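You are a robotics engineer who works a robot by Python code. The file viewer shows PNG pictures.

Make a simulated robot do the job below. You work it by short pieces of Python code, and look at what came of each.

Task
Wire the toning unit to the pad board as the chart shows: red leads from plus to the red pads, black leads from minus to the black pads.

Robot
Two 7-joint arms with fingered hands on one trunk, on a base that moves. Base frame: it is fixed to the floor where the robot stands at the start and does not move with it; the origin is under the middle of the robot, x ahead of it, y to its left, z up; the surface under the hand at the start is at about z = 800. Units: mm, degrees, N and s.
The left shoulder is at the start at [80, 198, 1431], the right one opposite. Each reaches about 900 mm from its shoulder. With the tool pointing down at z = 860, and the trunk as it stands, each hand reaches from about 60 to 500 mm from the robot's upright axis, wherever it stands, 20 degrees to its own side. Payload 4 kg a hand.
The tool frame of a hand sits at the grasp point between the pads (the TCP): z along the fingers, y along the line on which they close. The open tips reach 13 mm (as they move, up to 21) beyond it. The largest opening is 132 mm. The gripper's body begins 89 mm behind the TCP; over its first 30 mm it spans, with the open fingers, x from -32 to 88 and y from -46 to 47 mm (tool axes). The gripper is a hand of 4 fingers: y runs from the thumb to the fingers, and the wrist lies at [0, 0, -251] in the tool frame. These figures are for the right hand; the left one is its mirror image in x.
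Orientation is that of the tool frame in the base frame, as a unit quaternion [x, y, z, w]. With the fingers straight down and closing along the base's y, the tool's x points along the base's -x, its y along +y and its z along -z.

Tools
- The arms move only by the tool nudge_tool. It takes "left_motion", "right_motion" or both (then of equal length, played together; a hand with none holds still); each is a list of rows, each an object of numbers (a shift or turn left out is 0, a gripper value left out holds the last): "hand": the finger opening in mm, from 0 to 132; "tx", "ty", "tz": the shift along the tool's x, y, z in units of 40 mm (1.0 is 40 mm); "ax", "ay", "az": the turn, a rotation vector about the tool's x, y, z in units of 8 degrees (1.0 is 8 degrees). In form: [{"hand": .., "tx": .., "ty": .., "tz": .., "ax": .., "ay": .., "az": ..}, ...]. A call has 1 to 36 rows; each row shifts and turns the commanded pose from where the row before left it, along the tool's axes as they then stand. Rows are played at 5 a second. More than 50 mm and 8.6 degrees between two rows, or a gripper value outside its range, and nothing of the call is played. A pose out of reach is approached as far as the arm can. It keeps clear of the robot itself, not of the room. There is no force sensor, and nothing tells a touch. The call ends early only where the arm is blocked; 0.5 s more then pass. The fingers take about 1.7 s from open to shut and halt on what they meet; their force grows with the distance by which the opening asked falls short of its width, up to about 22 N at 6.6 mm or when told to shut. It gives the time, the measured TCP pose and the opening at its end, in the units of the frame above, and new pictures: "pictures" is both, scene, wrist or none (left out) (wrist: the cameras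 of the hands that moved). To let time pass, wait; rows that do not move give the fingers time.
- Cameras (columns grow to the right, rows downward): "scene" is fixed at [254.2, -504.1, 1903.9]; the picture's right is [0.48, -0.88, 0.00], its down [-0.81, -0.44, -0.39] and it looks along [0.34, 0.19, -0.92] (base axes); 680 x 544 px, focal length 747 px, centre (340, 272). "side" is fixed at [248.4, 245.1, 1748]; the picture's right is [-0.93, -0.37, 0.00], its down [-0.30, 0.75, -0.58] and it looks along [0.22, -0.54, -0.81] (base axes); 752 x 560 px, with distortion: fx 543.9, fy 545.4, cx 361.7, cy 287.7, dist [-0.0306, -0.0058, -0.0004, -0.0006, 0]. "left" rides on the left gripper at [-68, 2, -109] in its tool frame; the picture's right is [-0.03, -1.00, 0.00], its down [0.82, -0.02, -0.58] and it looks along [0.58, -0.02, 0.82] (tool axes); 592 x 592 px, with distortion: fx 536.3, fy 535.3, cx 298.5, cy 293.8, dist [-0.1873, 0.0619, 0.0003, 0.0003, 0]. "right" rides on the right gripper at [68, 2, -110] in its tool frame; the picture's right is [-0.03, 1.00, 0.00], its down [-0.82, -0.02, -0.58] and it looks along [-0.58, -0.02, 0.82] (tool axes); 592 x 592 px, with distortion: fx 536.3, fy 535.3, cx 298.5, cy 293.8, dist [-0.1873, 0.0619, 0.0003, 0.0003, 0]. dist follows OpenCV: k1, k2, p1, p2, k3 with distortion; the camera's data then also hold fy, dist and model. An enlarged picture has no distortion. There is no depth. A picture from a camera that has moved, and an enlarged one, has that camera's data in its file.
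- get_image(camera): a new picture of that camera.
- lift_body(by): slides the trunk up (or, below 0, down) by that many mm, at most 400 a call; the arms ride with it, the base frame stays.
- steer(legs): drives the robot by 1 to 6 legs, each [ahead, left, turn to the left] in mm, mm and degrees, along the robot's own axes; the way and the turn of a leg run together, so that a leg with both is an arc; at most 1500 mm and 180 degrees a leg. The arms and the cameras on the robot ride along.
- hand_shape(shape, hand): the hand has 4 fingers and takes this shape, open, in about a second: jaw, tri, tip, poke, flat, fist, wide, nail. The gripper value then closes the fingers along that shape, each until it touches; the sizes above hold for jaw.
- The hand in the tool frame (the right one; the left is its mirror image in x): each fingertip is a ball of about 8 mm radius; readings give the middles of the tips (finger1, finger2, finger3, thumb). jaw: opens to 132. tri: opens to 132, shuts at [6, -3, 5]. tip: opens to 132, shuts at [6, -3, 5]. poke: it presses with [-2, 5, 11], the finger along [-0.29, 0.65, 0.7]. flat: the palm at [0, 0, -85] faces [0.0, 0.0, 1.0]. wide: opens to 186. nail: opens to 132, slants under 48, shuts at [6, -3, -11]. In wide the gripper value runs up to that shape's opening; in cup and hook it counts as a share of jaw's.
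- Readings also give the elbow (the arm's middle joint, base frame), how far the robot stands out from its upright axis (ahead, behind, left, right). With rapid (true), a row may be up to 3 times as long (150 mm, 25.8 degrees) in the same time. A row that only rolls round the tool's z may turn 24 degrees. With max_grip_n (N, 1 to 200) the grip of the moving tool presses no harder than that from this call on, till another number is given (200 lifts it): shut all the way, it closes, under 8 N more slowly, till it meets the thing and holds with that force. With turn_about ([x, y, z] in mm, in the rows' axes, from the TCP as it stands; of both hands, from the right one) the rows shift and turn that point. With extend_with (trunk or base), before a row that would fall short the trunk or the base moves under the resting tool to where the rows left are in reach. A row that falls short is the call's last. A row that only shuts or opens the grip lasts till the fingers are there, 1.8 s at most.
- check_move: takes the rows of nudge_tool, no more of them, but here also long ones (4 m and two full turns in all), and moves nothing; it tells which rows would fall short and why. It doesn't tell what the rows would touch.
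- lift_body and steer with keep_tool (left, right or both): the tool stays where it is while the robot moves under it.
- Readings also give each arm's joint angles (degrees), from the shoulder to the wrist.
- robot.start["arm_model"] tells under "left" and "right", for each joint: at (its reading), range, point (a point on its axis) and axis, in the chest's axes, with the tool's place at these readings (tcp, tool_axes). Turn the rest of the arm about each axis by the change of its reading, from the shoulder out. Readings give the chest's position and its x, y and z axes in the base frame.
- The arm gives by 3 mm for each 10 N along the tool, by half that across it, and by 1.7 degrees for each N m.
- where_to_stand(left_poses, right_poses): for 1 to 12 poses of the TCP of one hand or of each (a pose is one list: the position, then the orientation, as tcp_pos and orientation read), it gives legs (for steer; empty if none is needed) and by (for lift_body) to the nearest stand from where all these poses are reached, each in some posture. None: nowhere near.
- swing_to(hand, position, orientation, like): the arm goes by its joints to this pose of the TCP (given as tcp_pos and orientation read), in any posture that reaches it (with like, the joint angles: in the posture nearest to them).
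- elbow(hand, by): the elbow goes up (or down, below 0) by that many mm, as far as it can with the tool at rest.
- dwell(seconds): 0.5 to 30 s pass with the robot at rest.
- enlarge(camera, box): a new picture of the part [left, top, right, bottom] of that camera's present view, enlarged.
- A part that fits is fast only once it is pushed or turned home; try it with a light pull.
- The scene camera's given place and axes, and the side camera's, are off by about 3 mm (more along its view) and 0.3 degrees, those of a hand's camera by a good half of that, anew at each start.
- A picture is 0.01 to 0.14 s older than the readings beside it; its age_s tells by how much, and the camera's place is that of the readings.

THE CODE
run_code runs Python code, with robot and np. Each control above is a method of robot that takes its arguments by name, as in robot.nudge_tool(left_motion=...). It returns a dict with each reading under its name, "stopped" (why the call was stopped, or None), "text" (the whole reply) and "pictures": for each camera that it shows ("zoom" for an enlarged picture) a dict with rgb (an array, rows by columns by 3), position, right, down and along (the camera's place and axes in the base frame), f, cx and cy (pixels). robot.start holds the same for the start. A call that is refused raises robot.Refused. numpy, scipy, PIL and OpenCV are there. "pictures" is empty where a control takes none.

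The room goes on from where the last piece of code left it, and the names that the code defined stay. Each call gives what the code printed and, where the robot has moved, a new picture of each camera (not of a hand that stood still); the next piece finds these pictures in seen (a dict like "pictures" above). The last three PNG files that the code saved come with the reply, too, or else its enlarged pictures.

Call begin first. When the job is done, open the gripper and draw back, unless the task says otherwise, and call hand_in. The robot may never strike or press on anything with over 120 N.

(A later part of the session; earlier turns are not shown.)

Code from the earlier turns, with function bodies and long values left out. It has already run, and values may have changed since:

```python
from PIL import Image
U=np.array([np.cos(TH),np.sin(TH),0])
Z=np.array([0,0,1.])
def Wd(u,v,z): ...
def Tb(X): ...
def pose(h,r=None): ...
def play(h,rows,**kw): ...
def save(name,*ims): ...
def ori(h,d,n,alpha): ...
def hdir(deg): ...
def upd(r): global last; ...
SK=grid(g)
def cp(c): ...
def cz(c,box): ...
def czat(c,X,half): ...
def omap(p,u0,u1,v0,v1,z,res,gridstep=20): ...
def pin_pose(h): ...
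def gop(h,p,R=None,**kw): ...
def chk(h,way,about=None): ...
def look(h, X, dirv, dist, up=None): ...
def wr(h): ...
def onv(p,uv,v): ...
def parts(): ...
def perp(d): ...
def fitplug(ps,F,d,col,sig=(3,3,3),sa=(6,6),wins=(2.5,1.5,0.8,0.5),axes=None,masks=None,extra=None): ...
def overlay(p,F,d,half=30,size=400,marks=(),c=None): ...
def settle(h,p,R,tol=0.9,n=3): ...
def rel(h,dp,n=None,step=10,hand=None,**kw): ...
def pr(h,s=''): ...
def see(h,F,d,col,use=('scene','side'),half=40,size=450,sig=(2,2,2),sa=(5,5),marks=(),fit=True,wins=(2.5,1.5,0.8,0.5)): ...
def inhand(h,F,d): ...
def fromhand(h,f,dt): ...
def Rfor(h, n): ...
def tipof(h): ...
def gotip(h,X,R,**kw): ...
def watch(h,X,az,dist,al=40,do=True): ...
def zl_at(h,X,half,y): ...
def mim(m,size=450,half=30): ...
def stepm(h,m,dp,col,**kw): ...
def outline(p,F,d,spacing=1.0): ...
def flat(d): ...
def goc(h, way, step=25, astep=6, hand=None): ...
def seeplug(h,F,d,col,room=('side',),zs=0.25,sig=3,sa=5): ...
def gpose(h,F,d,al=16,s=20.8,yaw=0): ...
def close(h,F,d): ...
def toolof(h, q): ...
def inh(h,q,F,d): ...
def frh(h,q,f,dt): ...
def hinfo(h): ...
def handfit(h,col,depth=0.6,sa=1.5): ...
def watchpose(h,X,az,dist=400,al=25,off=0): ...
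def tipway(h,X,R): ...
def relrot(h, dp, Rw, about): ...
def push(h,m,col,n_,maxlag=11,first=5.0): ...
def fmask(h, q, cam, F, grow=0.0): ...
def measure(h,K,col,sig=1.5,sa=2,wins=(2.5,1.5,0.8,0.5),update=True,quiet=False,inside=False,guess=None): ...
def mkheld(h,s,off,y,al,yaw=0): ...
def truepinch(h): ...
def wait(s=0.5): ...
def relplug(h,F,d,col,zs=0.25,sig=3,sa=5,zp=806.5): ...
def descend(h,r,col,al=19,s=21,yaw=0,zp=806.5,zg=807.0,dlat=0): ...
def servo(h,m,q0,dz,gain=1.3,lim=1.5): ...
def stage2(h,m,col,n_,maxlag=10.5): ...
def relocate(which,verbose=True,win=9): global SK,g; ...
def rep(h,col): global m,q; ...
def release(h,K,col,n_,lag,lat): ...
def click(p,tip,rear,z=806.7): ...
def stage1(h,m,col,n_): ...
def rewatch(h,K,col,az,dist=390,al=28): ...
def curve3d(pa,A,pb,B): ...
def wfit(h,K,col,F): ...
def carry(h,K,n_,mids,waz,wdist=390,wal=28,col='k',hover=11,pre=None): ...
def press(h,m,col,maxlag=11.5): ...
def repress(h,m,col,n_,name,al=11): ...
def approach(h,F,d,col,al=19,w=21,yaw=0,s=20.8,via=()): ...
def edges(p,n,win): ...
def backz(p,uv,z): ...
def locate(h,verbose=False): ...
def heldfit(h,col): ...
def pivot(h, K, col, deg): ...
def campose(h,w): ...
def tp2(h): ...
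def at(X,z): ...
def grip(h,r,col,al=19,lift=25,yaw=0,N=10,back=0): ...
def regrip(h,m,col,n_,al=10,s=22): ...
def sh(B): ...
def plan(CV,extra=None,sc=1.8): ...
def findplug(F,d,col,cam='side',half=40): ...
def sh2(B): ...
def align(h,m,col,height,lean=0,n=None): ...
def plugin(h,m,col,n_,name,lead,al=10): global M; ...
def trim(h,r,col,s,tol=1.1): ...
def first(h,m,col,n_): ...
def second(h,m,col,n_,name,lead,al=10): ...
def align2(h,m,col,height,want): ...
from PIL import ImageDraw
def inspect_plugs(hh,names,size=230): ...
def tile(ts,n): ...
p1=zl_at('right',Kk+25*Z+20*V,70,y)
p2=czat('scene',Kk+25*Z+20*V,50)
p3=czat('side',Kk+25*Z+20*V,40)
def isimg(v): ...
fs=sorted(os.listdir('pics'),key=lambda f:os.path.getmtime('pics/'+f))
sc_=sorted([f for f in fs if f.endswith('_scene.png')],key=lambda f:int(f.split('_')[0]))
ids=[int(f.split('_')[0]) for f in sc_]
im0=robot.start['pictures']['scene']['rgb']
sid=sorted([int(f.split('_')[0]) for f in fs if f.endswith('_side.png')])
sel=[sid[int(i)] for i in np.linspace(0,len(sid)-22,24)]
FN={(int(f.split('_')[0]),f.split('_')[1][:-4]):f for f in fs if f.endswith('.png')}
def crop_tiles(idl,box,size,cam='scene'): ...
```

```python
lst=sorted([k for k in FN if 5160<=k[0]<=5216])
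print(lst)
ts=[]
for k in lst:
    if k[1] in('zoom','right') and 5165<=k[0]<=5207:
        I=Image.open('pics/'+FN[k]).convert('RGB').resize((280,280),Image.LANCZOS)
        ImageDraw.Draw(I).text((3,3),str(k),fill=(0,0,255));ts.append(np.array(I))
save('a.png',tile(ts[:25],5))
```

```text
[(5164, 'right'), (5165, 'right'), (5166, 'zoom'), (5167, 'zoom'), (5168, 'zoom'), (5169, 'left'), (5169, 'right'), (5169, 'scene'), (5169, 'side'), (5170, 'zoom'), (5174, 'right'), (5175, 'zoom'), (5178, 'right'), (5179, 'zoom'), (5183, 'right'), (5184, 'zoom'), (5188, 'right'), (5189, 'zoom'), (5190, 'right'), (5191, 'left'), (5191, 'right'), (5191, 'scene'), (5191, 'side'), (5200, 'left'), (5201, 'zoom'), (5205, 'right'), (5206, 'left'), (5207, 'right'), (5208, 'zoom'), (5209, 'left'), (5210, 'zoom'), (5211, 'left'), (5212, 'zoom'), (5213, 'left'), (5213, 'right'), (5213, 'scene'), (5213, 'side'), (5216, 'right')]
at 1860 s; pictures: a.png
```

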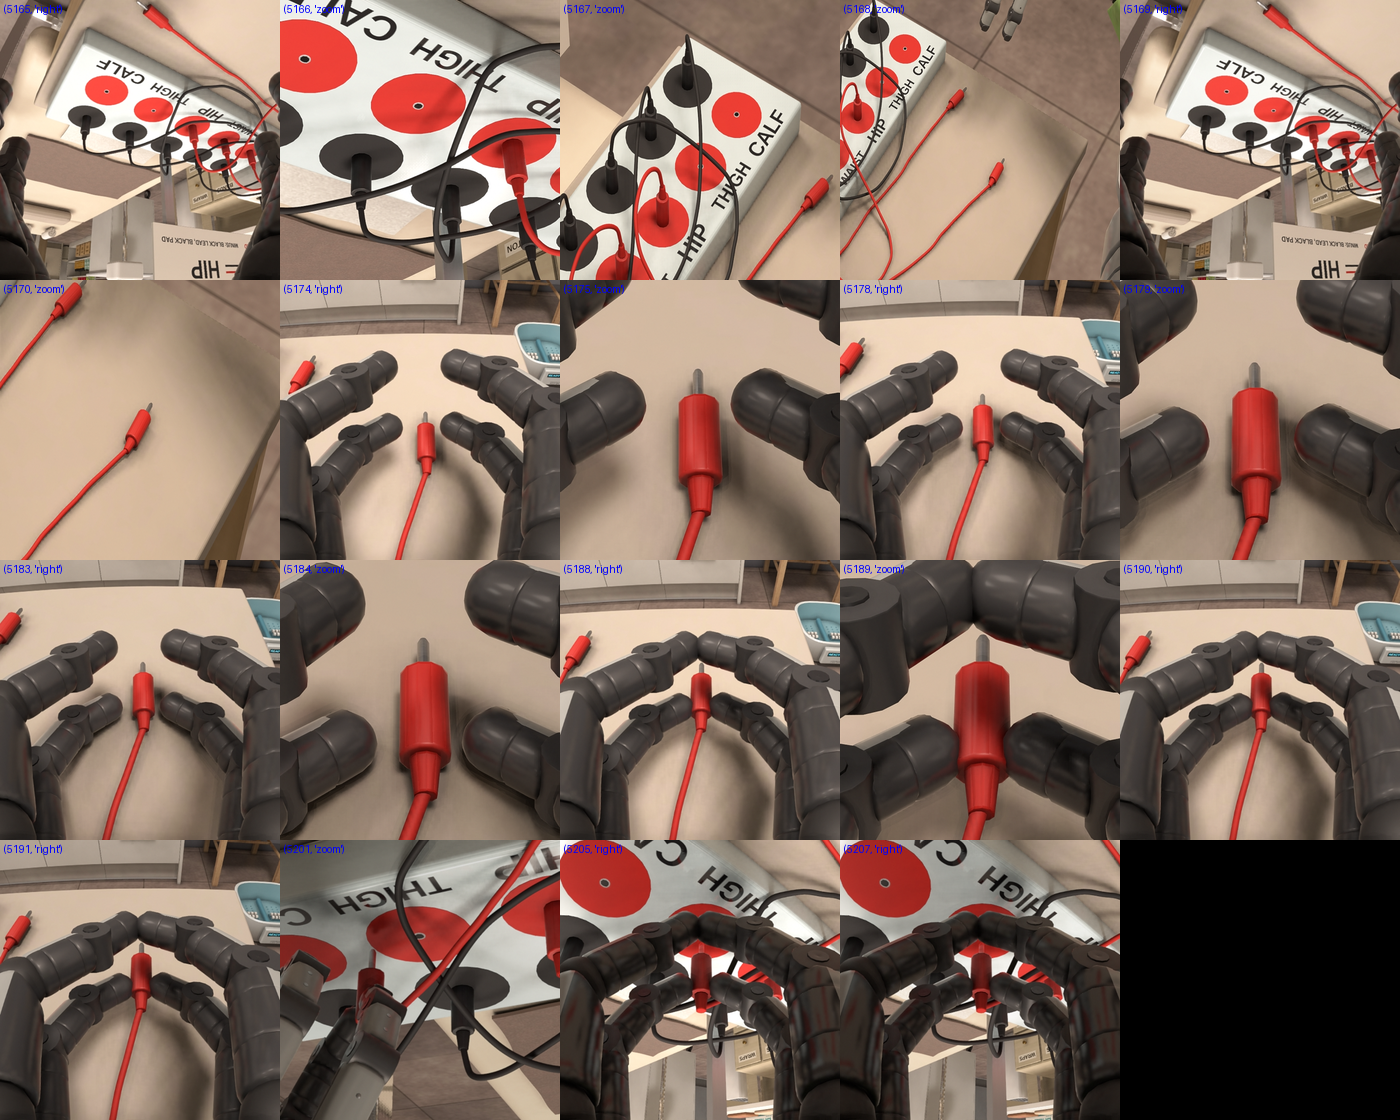

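```python
goc('left',[(Wd(600,110,1030),ori('left',-Z,hdir(145),18)),(Wd(480,120,1080),ori('left',-Z,hdir(150),20))]);
play('left',[{'hand':132},{},{}]);wait()
relocate('unit');relocate('board')
p1=czat('scene',Wd(680,-120,860),125)
p2=czat('scene',Wd(680,-400,840),120)
p3=czat('side',Wd(690,-230,850),125)
save('a.png',p1);save('b.png',p2);save('c.png',p3)
```

```text
Traceback (most recent call last):
  File "code204", line 1, in <module>
    goc('left',[(Wd(600,110,1030),ori('left',-Z,hdir(145),18)),(Wd(480,120,1080),ori('left',-Z,hdir(150),20))]);
    ~~~^^^^^^^^^^^^^^^^^^^^^^^^^^^^^^^^^^^^^^^^^^^^^^^^^^^^^^^^^^^^^^^^^^^^^^^^^^^^^^^^^^^^^^^^^^^^^^^^^^^^^^^^
  File "code39", line 10, in goc
    if 'every row' not in c['text']: raise RuntimeError(c['text'][:400])
                                     ^^^^^^^^^^^^^^^^^^^^^^^^^^^^^^^^^^^
RuntimeError: left hand would fall short: row 4 (row 4: joint 3, 6 at its end (1 is at the shoulder); short by 40.0 mm and 1.0 degrees; no clear posture reaches the last pose from here; it does with the base -71.0 mm ahead and 71.0 to the left; it does with the tool turned by [0.0, -15.0, 4.0] degrees about the base axes; with extend_with the robot looks for a place from which the rows are in reach)
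left finger
at 1860 s; pictures: scene, side
```

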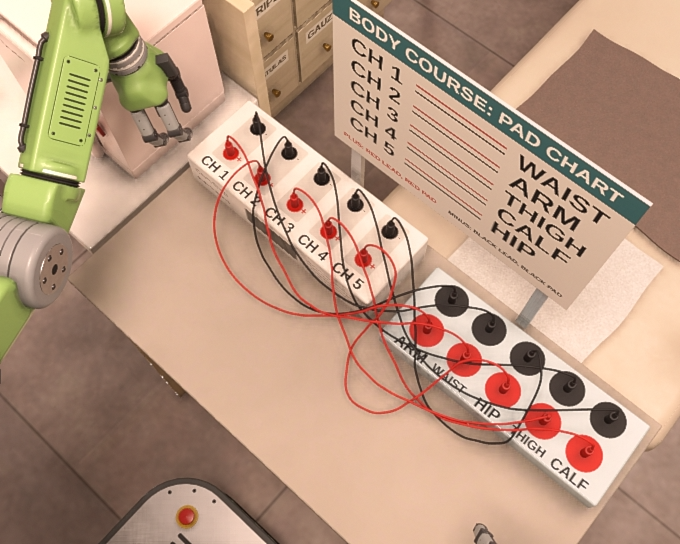

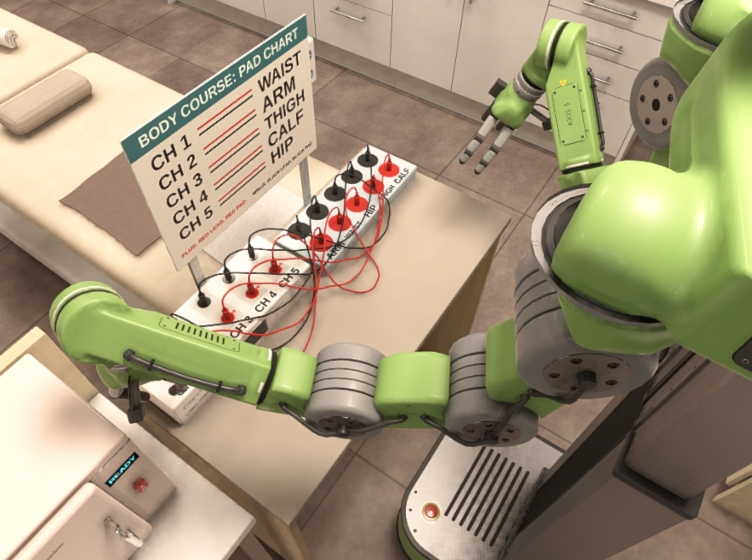

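```python
for tgt,al in ((Wd(560,110,1050),30),(Wd(590,110,1040),26),(Wd(600,110,1030),18)):
    try:
        goc('left',[(tgt,ori('left',-Z,hdir(150),al))]);break
    except RuntimeError as ex:
        print(str(ex)[:120])
        if 'would fall short' not in str(ex): raise
play('left',[{'hand':132},{},{}]);wait()
print(Tb(pose('left')[0]),Tb(pose('right')[0]))
relocate('unit');relocate('board')
p1=czat('scene',Wd(680,-120,860),125)
p2=czat('scene',Wd(680,-400,840),120)
p3=czat('side',Wd(690,-260,850),100)
save('a.png',p1);save('b.png',p2);save('c.png',p3)
```

```text
[ 543.1  119.4 1045.4] [ 495.3 -591.6 1010.9]
  unit moved [-0.01, -0.0, 0.0] n 28 rms 0.03
  board moved [0.01, 0.0, -0.0] n 34 rms 0.03
at 1865 s; pictures: scene, left, side, a.png, b.png, c.png
```

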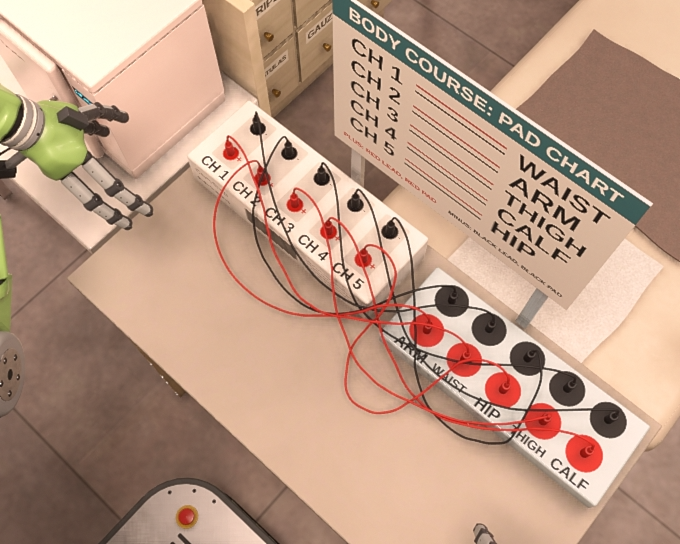

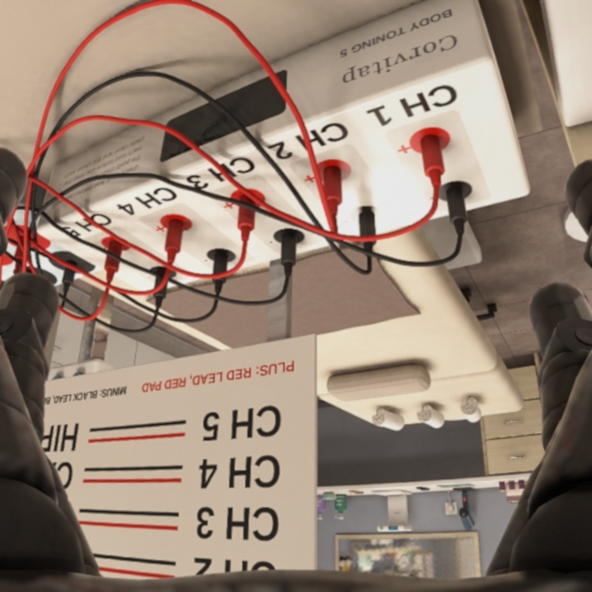

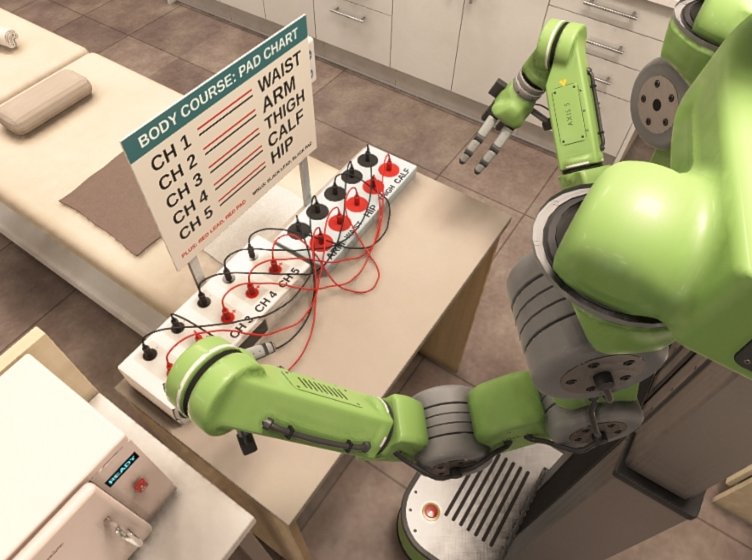

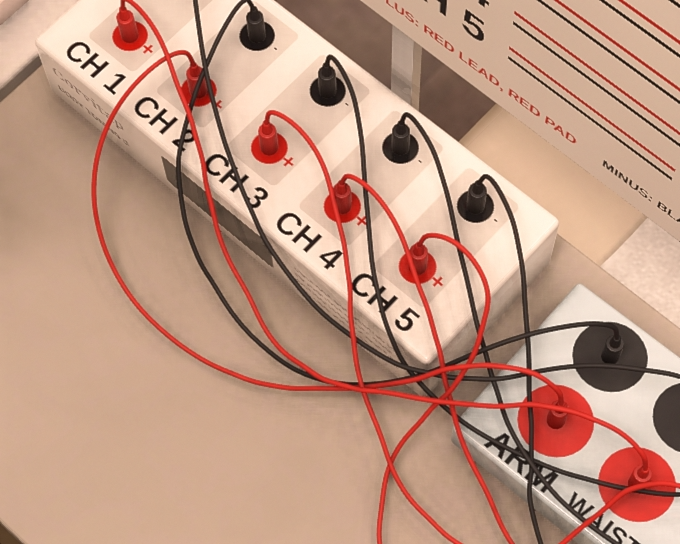

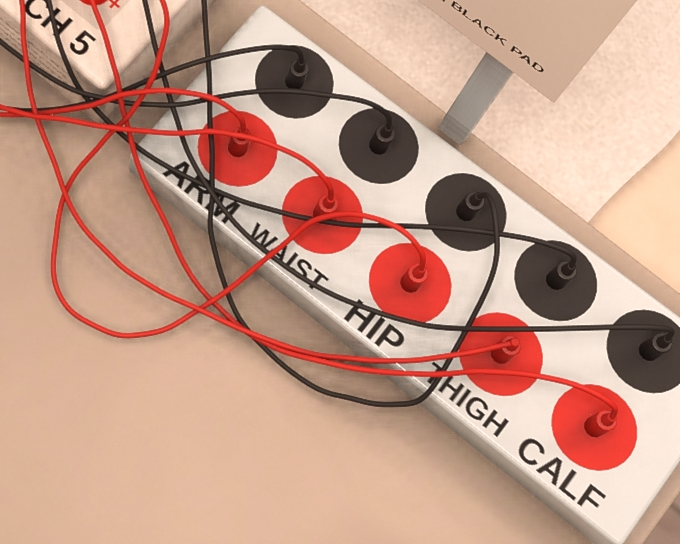

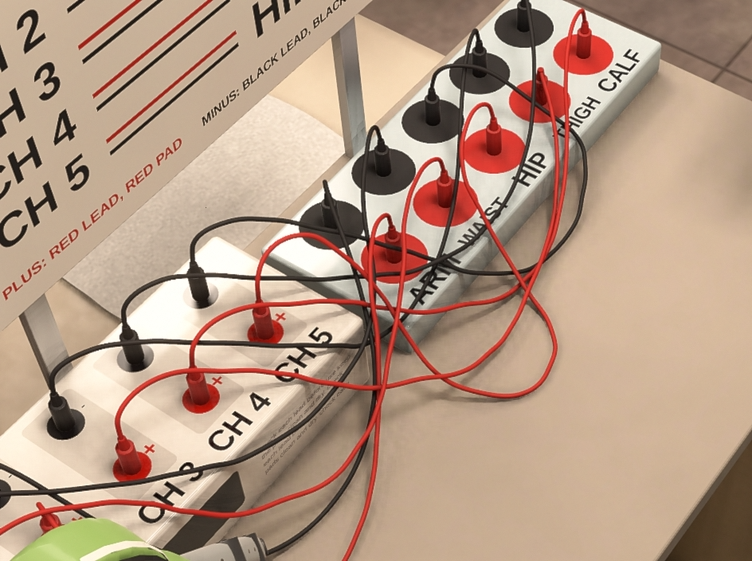

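```python
h='left';K=SK['CH1r'];n_=hdir(138);R3=ori(h,-Z,n_,11)
goc('left',[(K+30*n_+110*Z,R3)],hand=28);wait()
goc('right',[watchpose('right',K+15*Z,217,400,al=27)]);wait()
goc('left',[(K+22*n_+38*Z,R3)],step=12);wait()
m=measure(h,K,'r',inside=True,guess=(K+0.3*Z,-Z))
e=K+26*Z-truepinch(h);print(Tb(e));rel(h,e,step=8);wait()
for i in range(2):
    e=K+22*Z-truepinch(h);print(Tb(e))
    if np.linalg.norm(e)>6: raise RuntimeError('off')
    if np.linalg.norm(e)>0.6: rel(h,e,n=1);wait()
m=measure(h,K,'r',inside=True,guess=(K+0.3*Z,-Z));save('a.png',mim(m,350,30))
```

```text
tip [  0.   -0.1 -13.3] tilt [ 0.2 -0.4] [(89, 98), (84, 100)] discs 5 8 | byhand [-15.   15.    2.5] s 22.0 off 0.0 y 0.0 alpha 11.0 yaw 0.0
[ 15.1 -15.  -11.8]
[ 0.6  0.1 -5.5]
[-0.1 -0.2  0.2]
  tip [  0.   -0.1 -13.3] tilt [ 0.4 -0.4] [(94, 98), (39, 100)] discs 4 8 | byhand [  0.2   0.2 -13.4] s 22.0 off 0.0 y 0.0 alpha 11.0 yaw 0.0
at 1878 s; pictures: scene, right, left, side, a.png
```

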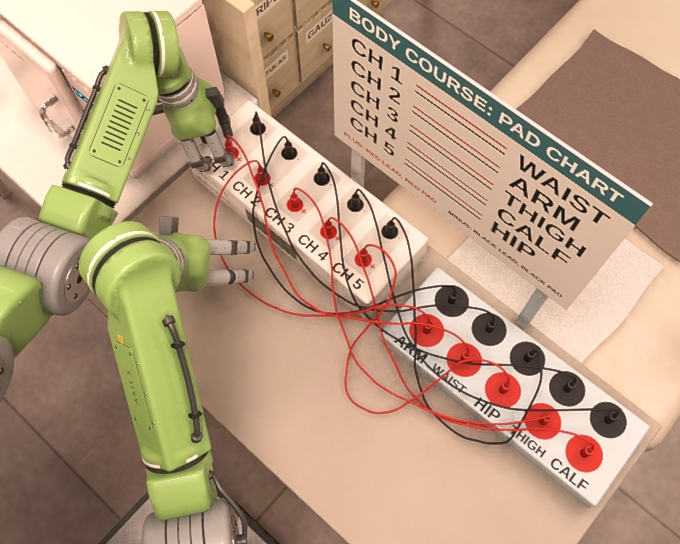

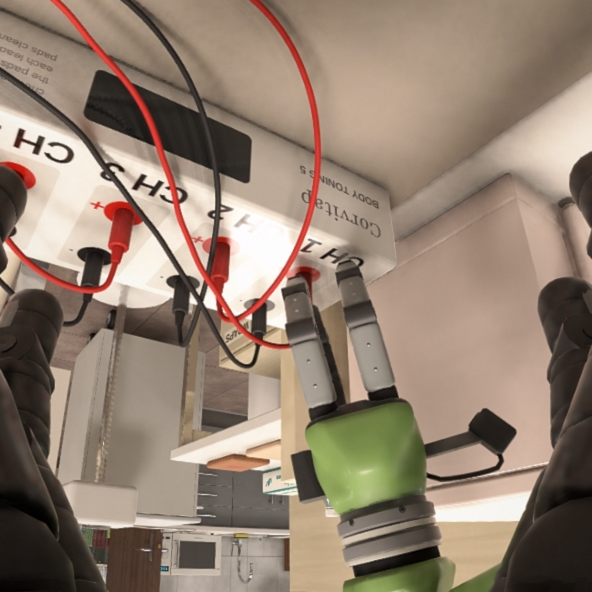

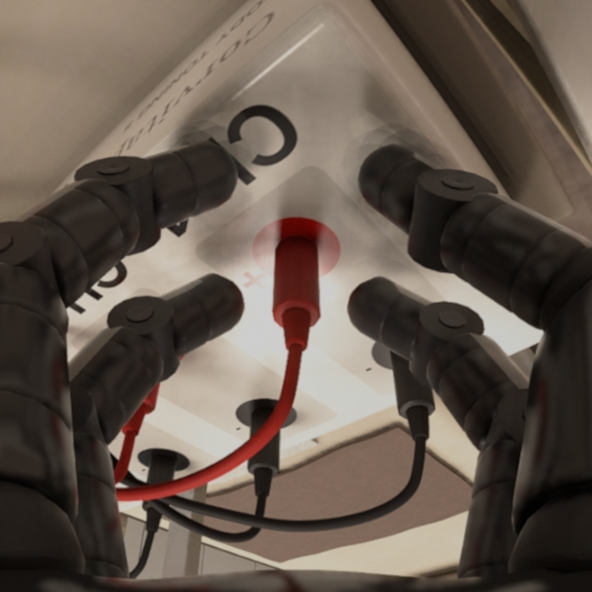

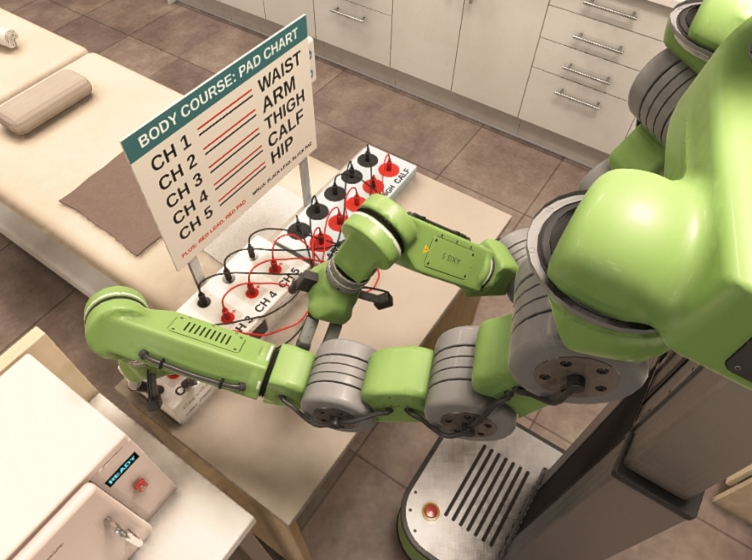

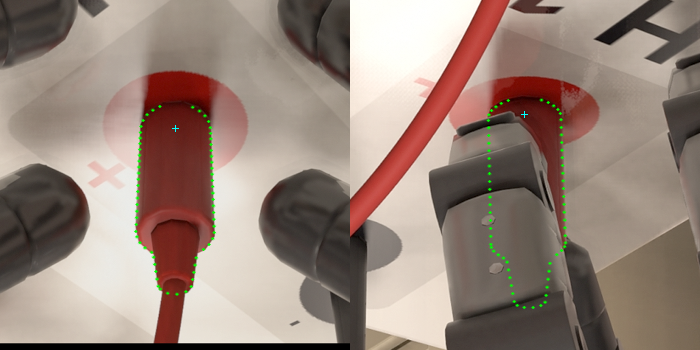

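```python
play(h,[{'hand':15}],max_grip_n=4);r=play(h,[{'hand':4},{},{},{}]);wait()
q0=truepinch(h)
m=measure(h,K,'r',inside=True,guess=(K+0.3*Z,-Z),quiet=True);print('gripped depth %.1f'%m['e'][2],{k:v for k,v in r.items() if 'open' in k or 'grip' in k})
cmd=0
for i in range(3):
    rel(h,1.3*Z,n=1);wait();cmd+=1.3
    m=measure(h,K,'r',inside=True,guess=(K+0.3*Z,-Z),quiet=True)
    print('cmd %.1f hand rose %.1f depth %.1f'%(cmd,(truepinch(h)-q0)[2],m['e'][2]),m['info'])
    if m['e'][2]>-12.7: break
save('a.png',mim(m,350,30))
```

```text
gripped depth -13.4 {}
cmd 1.3 hand rose 0.5 depth -13.4 [(76, 99), (38, 101)]
cmd 2.6 hand rose 0.7 depth -13.3 [(76, 99), (39, 101)]
cmd 3.9 hand rose 1.8 depth -12.8 [(77, 100), (44, 101)]
at 1884 s; pictures: scene, left, side, a.png
```

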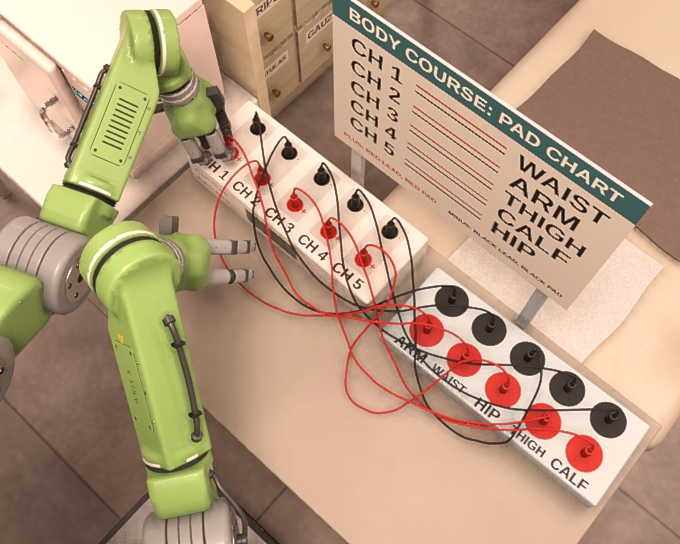

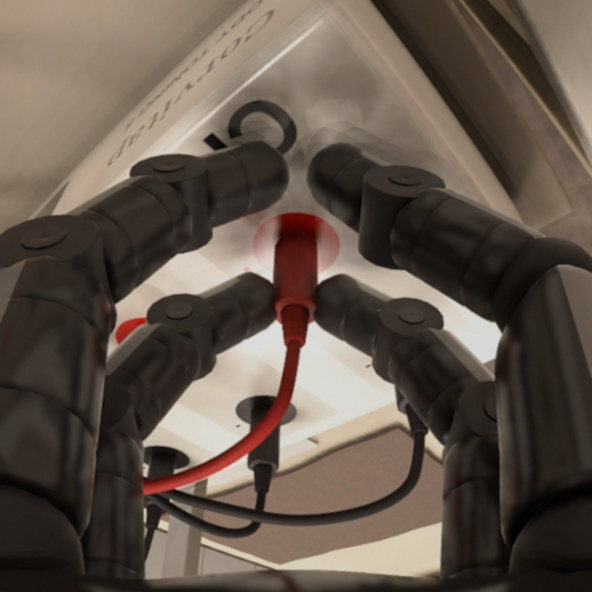

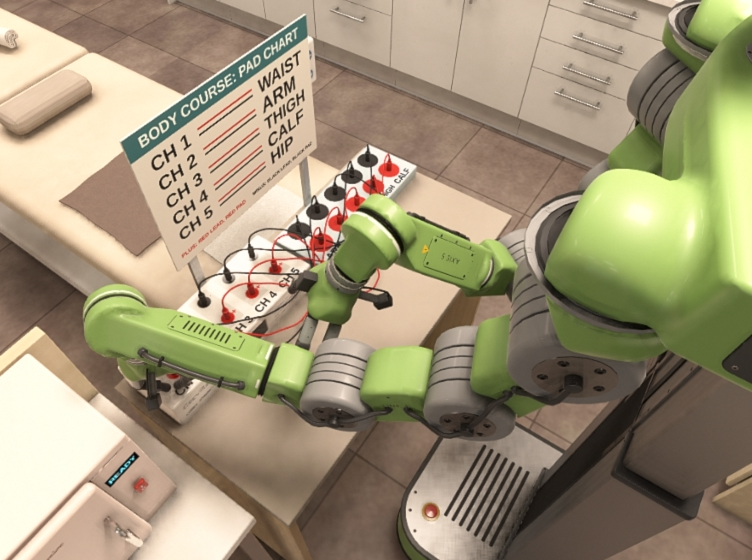

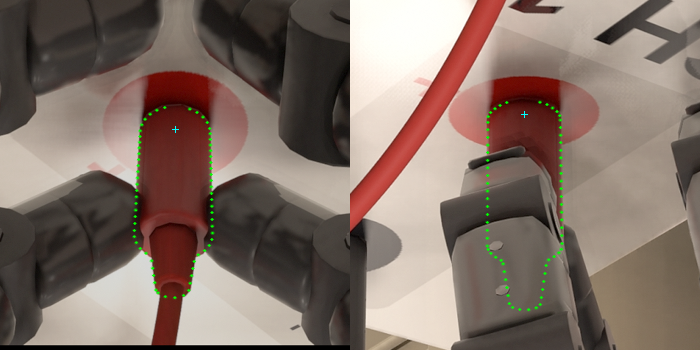

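```python
rel(h,-3.5*Z,n=2);wait()
m=measure(h,K,'r',inside=True,guess=(K+0.3*Z,-Z),quiet=True);print('eased depth %.1f'%m['e'][2])
m=regrip(h,m,'r',n_,11);m=press(h,m,'r');m=release(h,K,'r',n_,m['lag'],m['lat'])
save('a.png',mim(m,350,30));relocate('unit')
```

```text
eased depth -12.7
  regrip: tilt free [-0.5 -0.4] gripped [0.4 0.7] now [0.4 0.7] depth -12.6 [(71, 100), (44, 101)]
  lag/hand/depth/tilt 2.4/-13.2/-12.7/0.9 4.7/-13.9/-12.8/1.4 5.7/-14.9/-13.4/1.1 7.5/-15.1/-13.3/1.2 8.7/-15.5/-13.4/0.7 10.0/-15.8/-13.5/0.6
  tip [  0.   -0.1 -13.3] tilt [ 0.2 -0.1] [(92, 99), (83, 100)] discs 5 8 | byhand [-17.4  13.5  -4.1] s 22.0 off 0.0 y 0.0 alpha 11.0 yaw 0.0
  unit moved [0.0, -0.0, -0.0] n 26 rms 0.03
at 1903 s; pictures: scene, left, side, a.png
```

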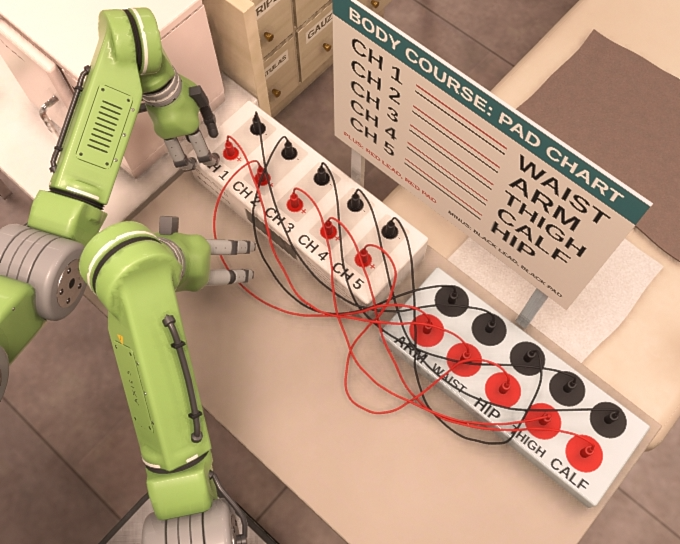

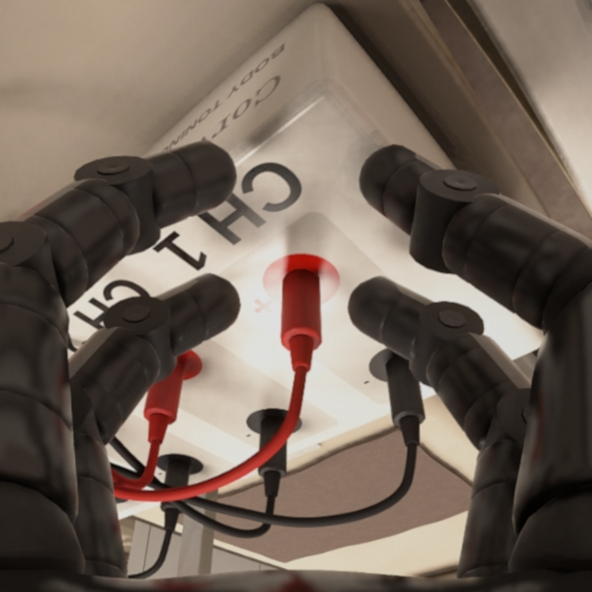

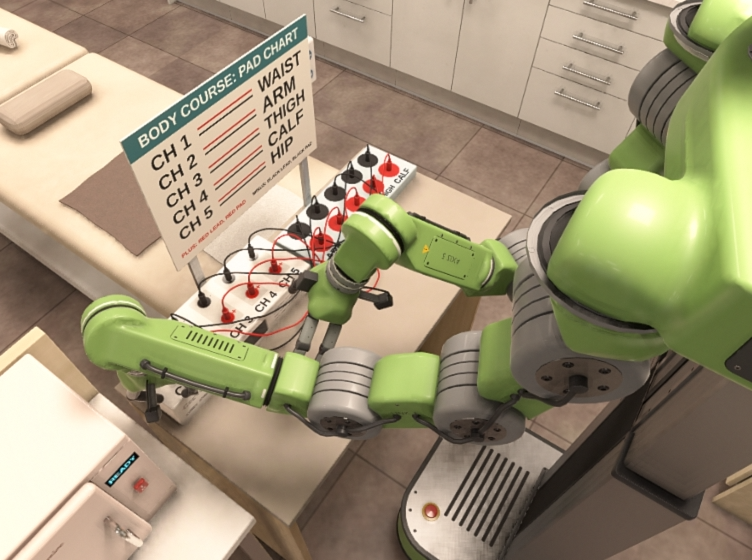

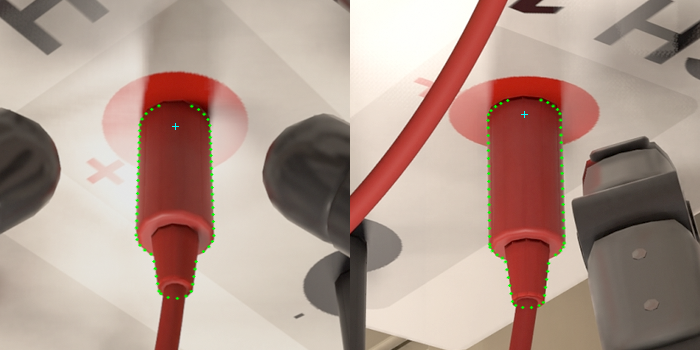

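```python
rel(h,50*Z,step=12);rel(h,30*n_+20*Z,step=20);wait()
t0=inspect_plugs('right',['CH1r','CH1k','CH2r','CH2k'])
ts=[]
for az in (180,222):
    goc('right',[watchpose('right',Wd(715,-367,860),az,420,al=22)]);wait()
    ts+=inspect_plugs('right',['WAISTr','ARMr','HIPr','THIGHr'])
goc('left',[(Wd(560,110,1050),ori('left',-Z,hdir(150),30))]);play('left',[{'hand':132},{},{}],max_grip_n=200)
save('a.png',tile(t0+ts,4))
```

```text
CH1r depth -13.3 [(85, 100)]; CH1k depth -14.0 [(66, 103)]; CH2r depth -13.2 [(47, 103)]; CH2k depth -13.3 [(80, 103)]; | discs 8
WAISTr depth -13.1 [(56, 102)]; ARMr depth -13.0 [(67, 102)]; HIPr depth -13.8 [(79, 102)]; THIGHr depth -13.5 [(69, 101)]; | discs 10
WAISTr depth -13.3 [(79, 102)]; ARMr depth -13.5 [(90, 101)]; HIPr depth -13.7 [(79, 102)]; THIGHr depth -13.9 [(55, 99)]; | discs 10
at 1917 s; pictures: scene, right, left, side, a.png
```

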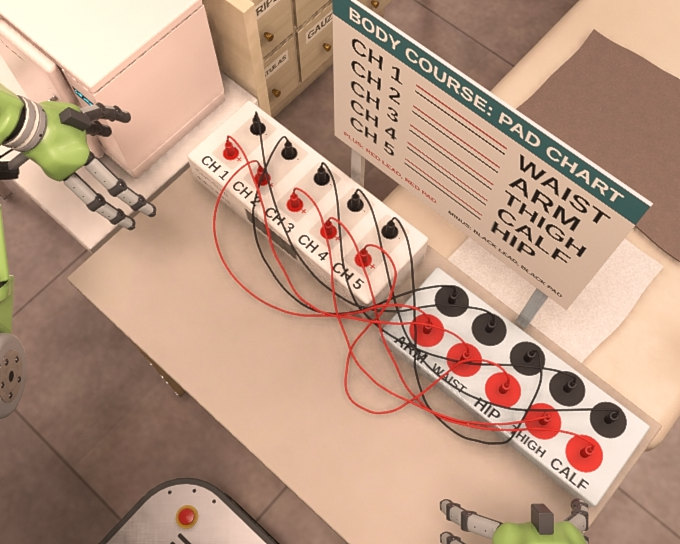

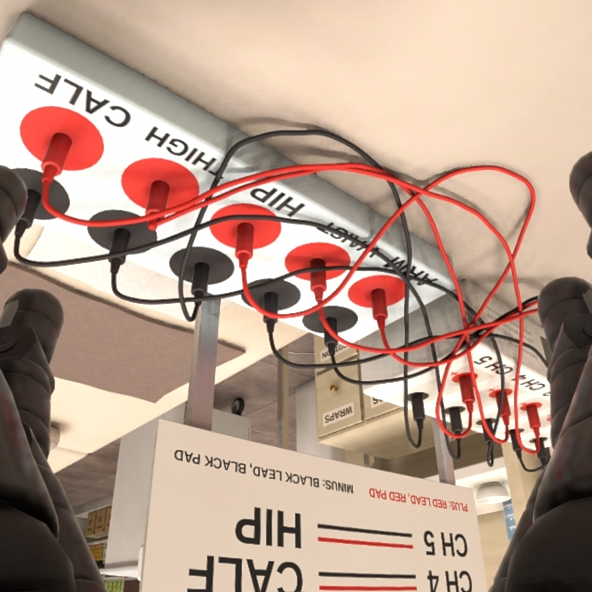

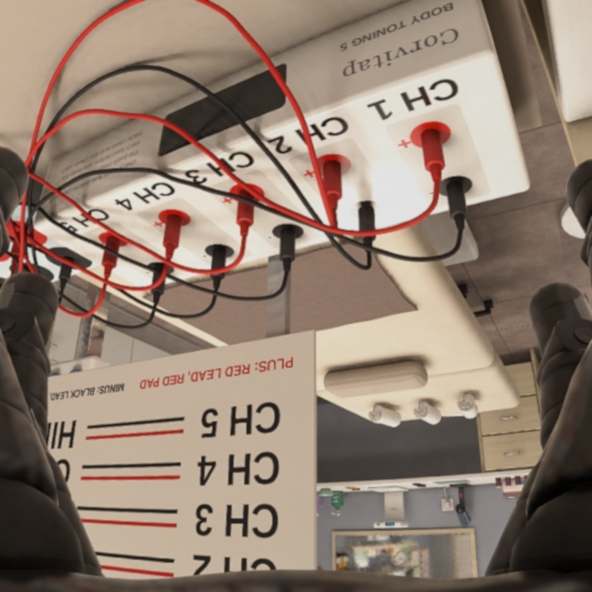

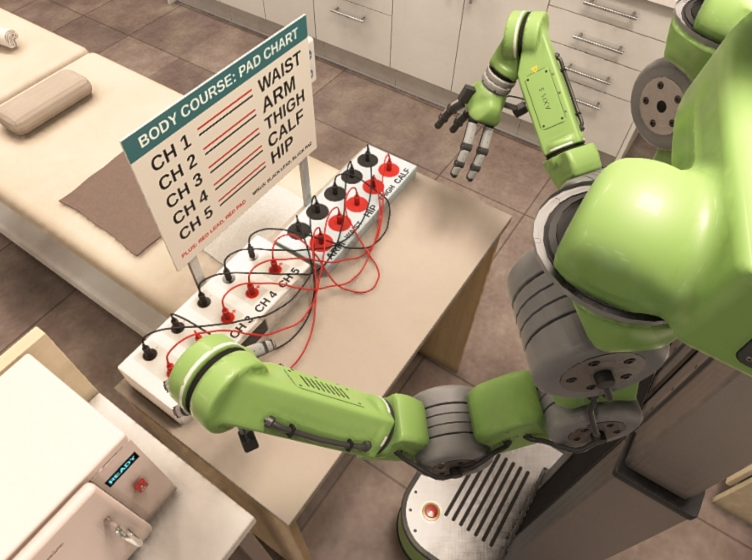

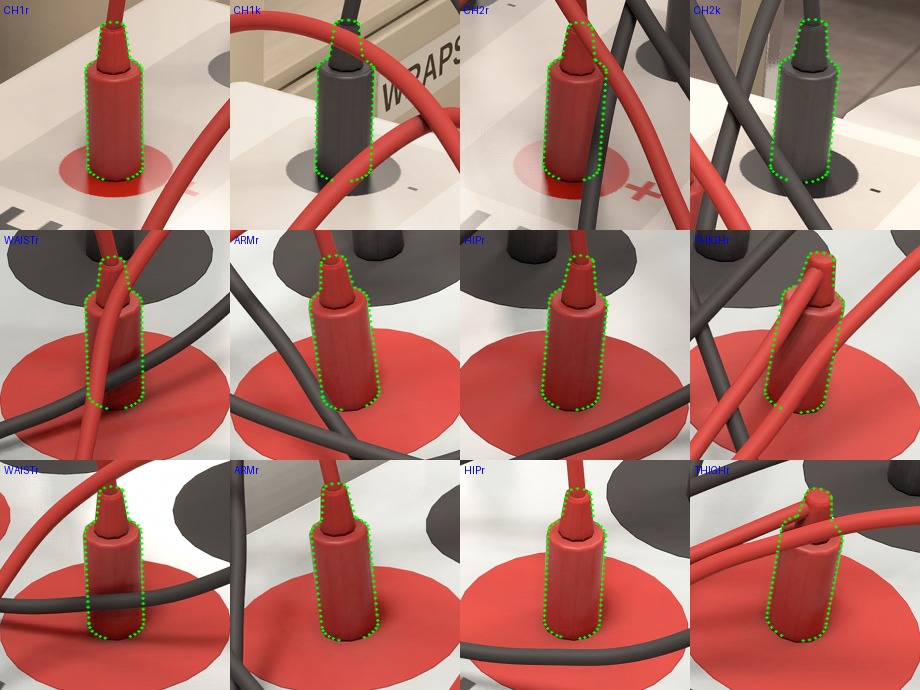

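```python
rel('right',-40*U+40*Z,step=20,hand=132)
r=upd(robot.dwell(seconds=3))
print(r['text'][:900])
print(Tb(pose('left')[0]),Tb(pose('right')[0]))
relocate('unit');relocate('board')
save('a.png',czat('scene',Wd(700,-230,850),215))
```

```text
! right hand out of reach, approached as far as the arm can : row 3 (row 3: the arm would meet the robot's body; short by 15.0 mm and 0.0 degrees)
t: 1920.8
left_tcp_pos: [558.0, -3.1, 1045.2]
left_orientation: [0.9, -0.349, 0.243, 0.092]
left_width: 131.7
left_shape: jaw
left_fingertips: [[-17.9, 74.4, 5.0], [17.8, 74.2, 4.0], [17.4, -73.8, 5.2], [-19.2, -74.0, 5.2]]
left_joint angles: [38.7, -19.1, 61.2, 90.4, 142.1, 158.7, -29.9]
left_elbow: [242.0, -29.7, 1083.0]
right_tcp_pos: [374.8, -632.9, 1041.1]
right_orientation: [-0.249, 0.95, 0.05, 0.183]
right_width: 131.0
right_shape: jaw
right_fingertips: [[17.9, 73.6, 5.4], [-17.2, 74.0, 5.6], [-18.0, -73.3, 4.8], [18.9, -73.8, 5.5]]
right_joint angles: [34.6, -39.2, 86.2, 78.9, 129.2, 164.9, -48.3]
right_elbow: [107.0, -483.0, 1123.6]
trunk travel left (down, up): [-753.0, 87.0]
robot x, y, heading: [45.4, -244.4, -12.4]
stands out: [518.0, 275.0, 461.0, 425.0]
chest position: [46.0, -243.9, 1342.7]
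chest axes: [[0.9771, -0.2126, -0.0012], [0.2126, 0.9771, -0.0001], [0.0012, -0.00
[ 545.6  116.8 1045.2] [ 502.  -537.7 1041.1]
  unit moved [-0.0, 0.01, 0.0] n 29 rms 0.03
  board moved [0.0, -0.0, 0.0] n 34 rms 0.02
at 1921 s; pictures: scene, right, side, a.png
```

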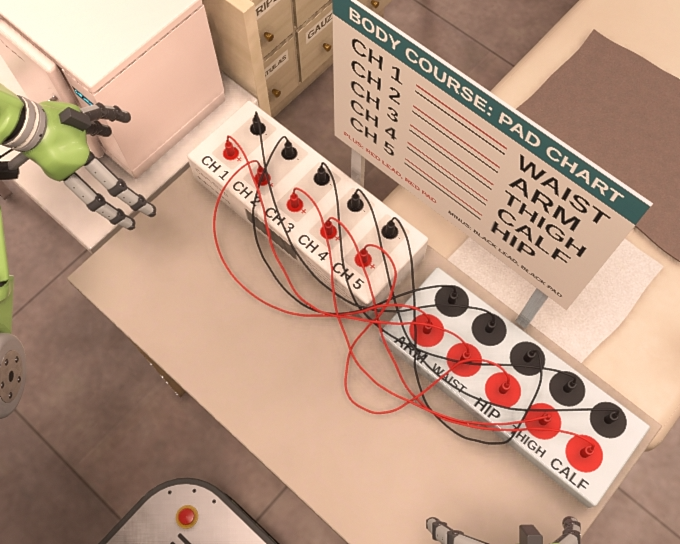

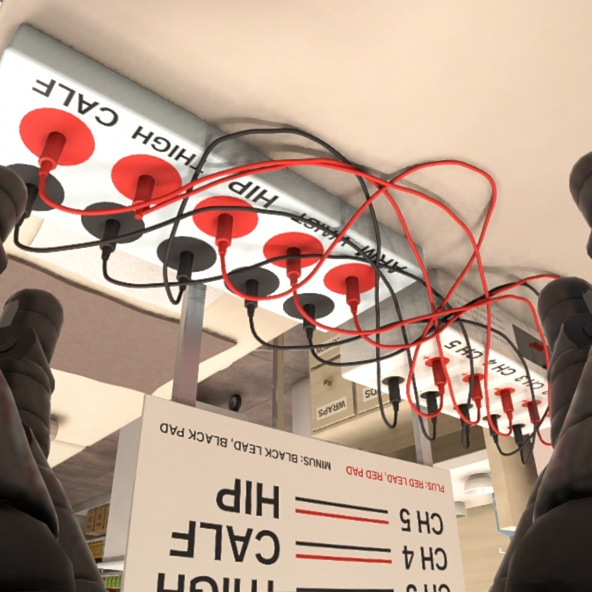

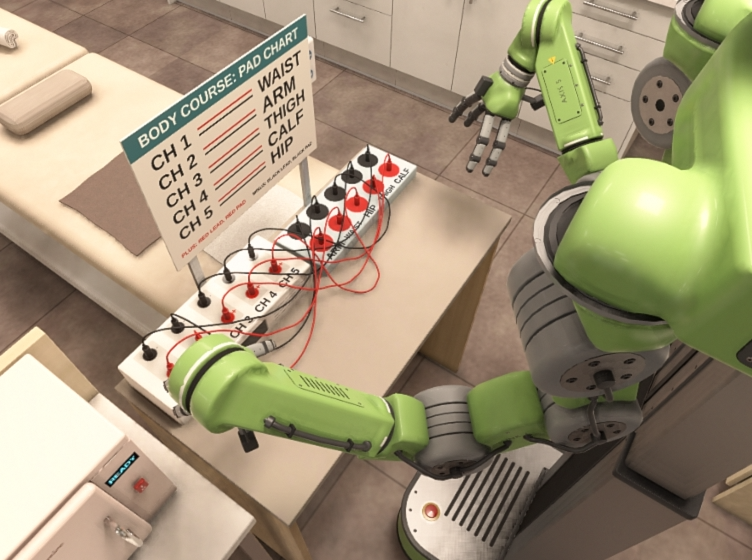

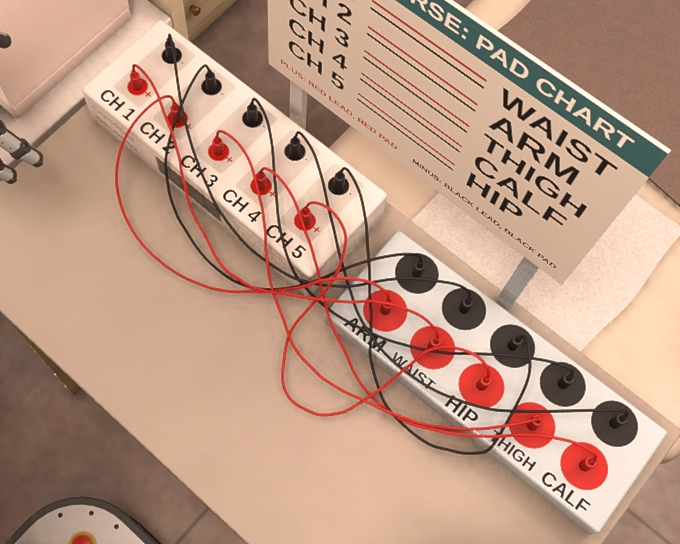

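```python
r=rel('right',20*U,step=10);wait();print(r['stopped'],Tb(pose('right')[0]))
```

```text
None [ 520.8 -536.2 1040.5]
at 1922 s; pictures: scene, right, side
```

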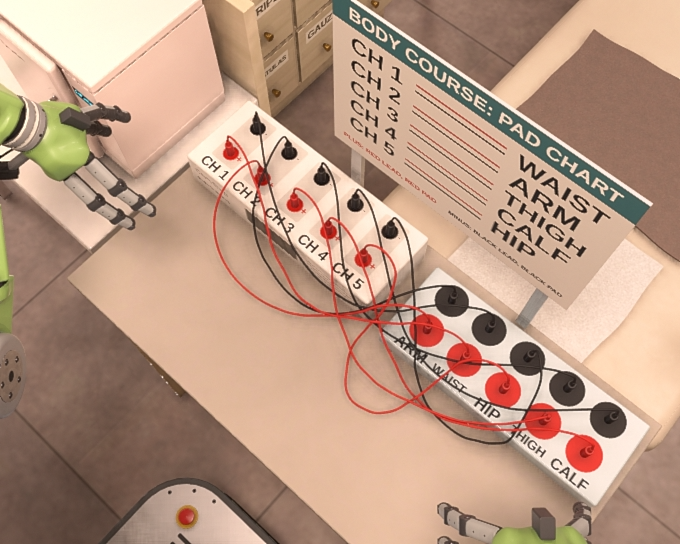

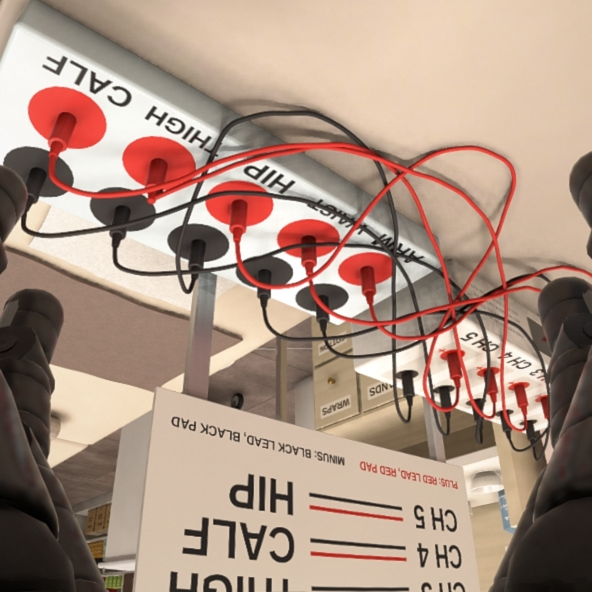

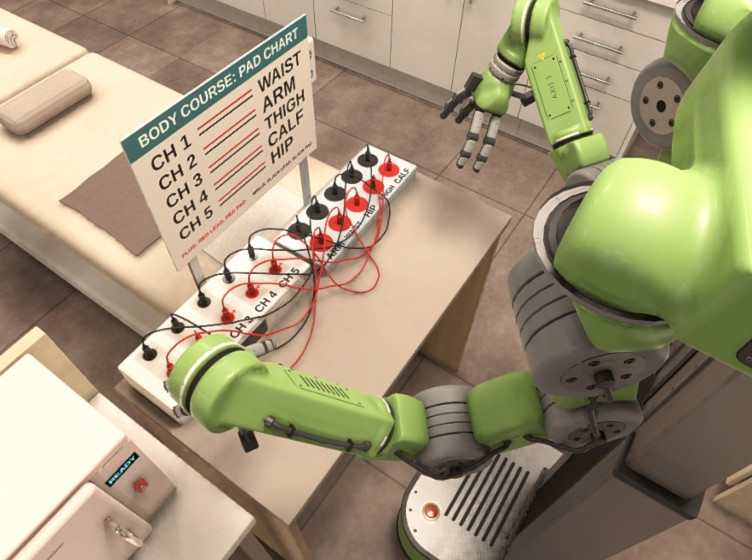

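Request:
hand_in()

```text
Handed in.
```

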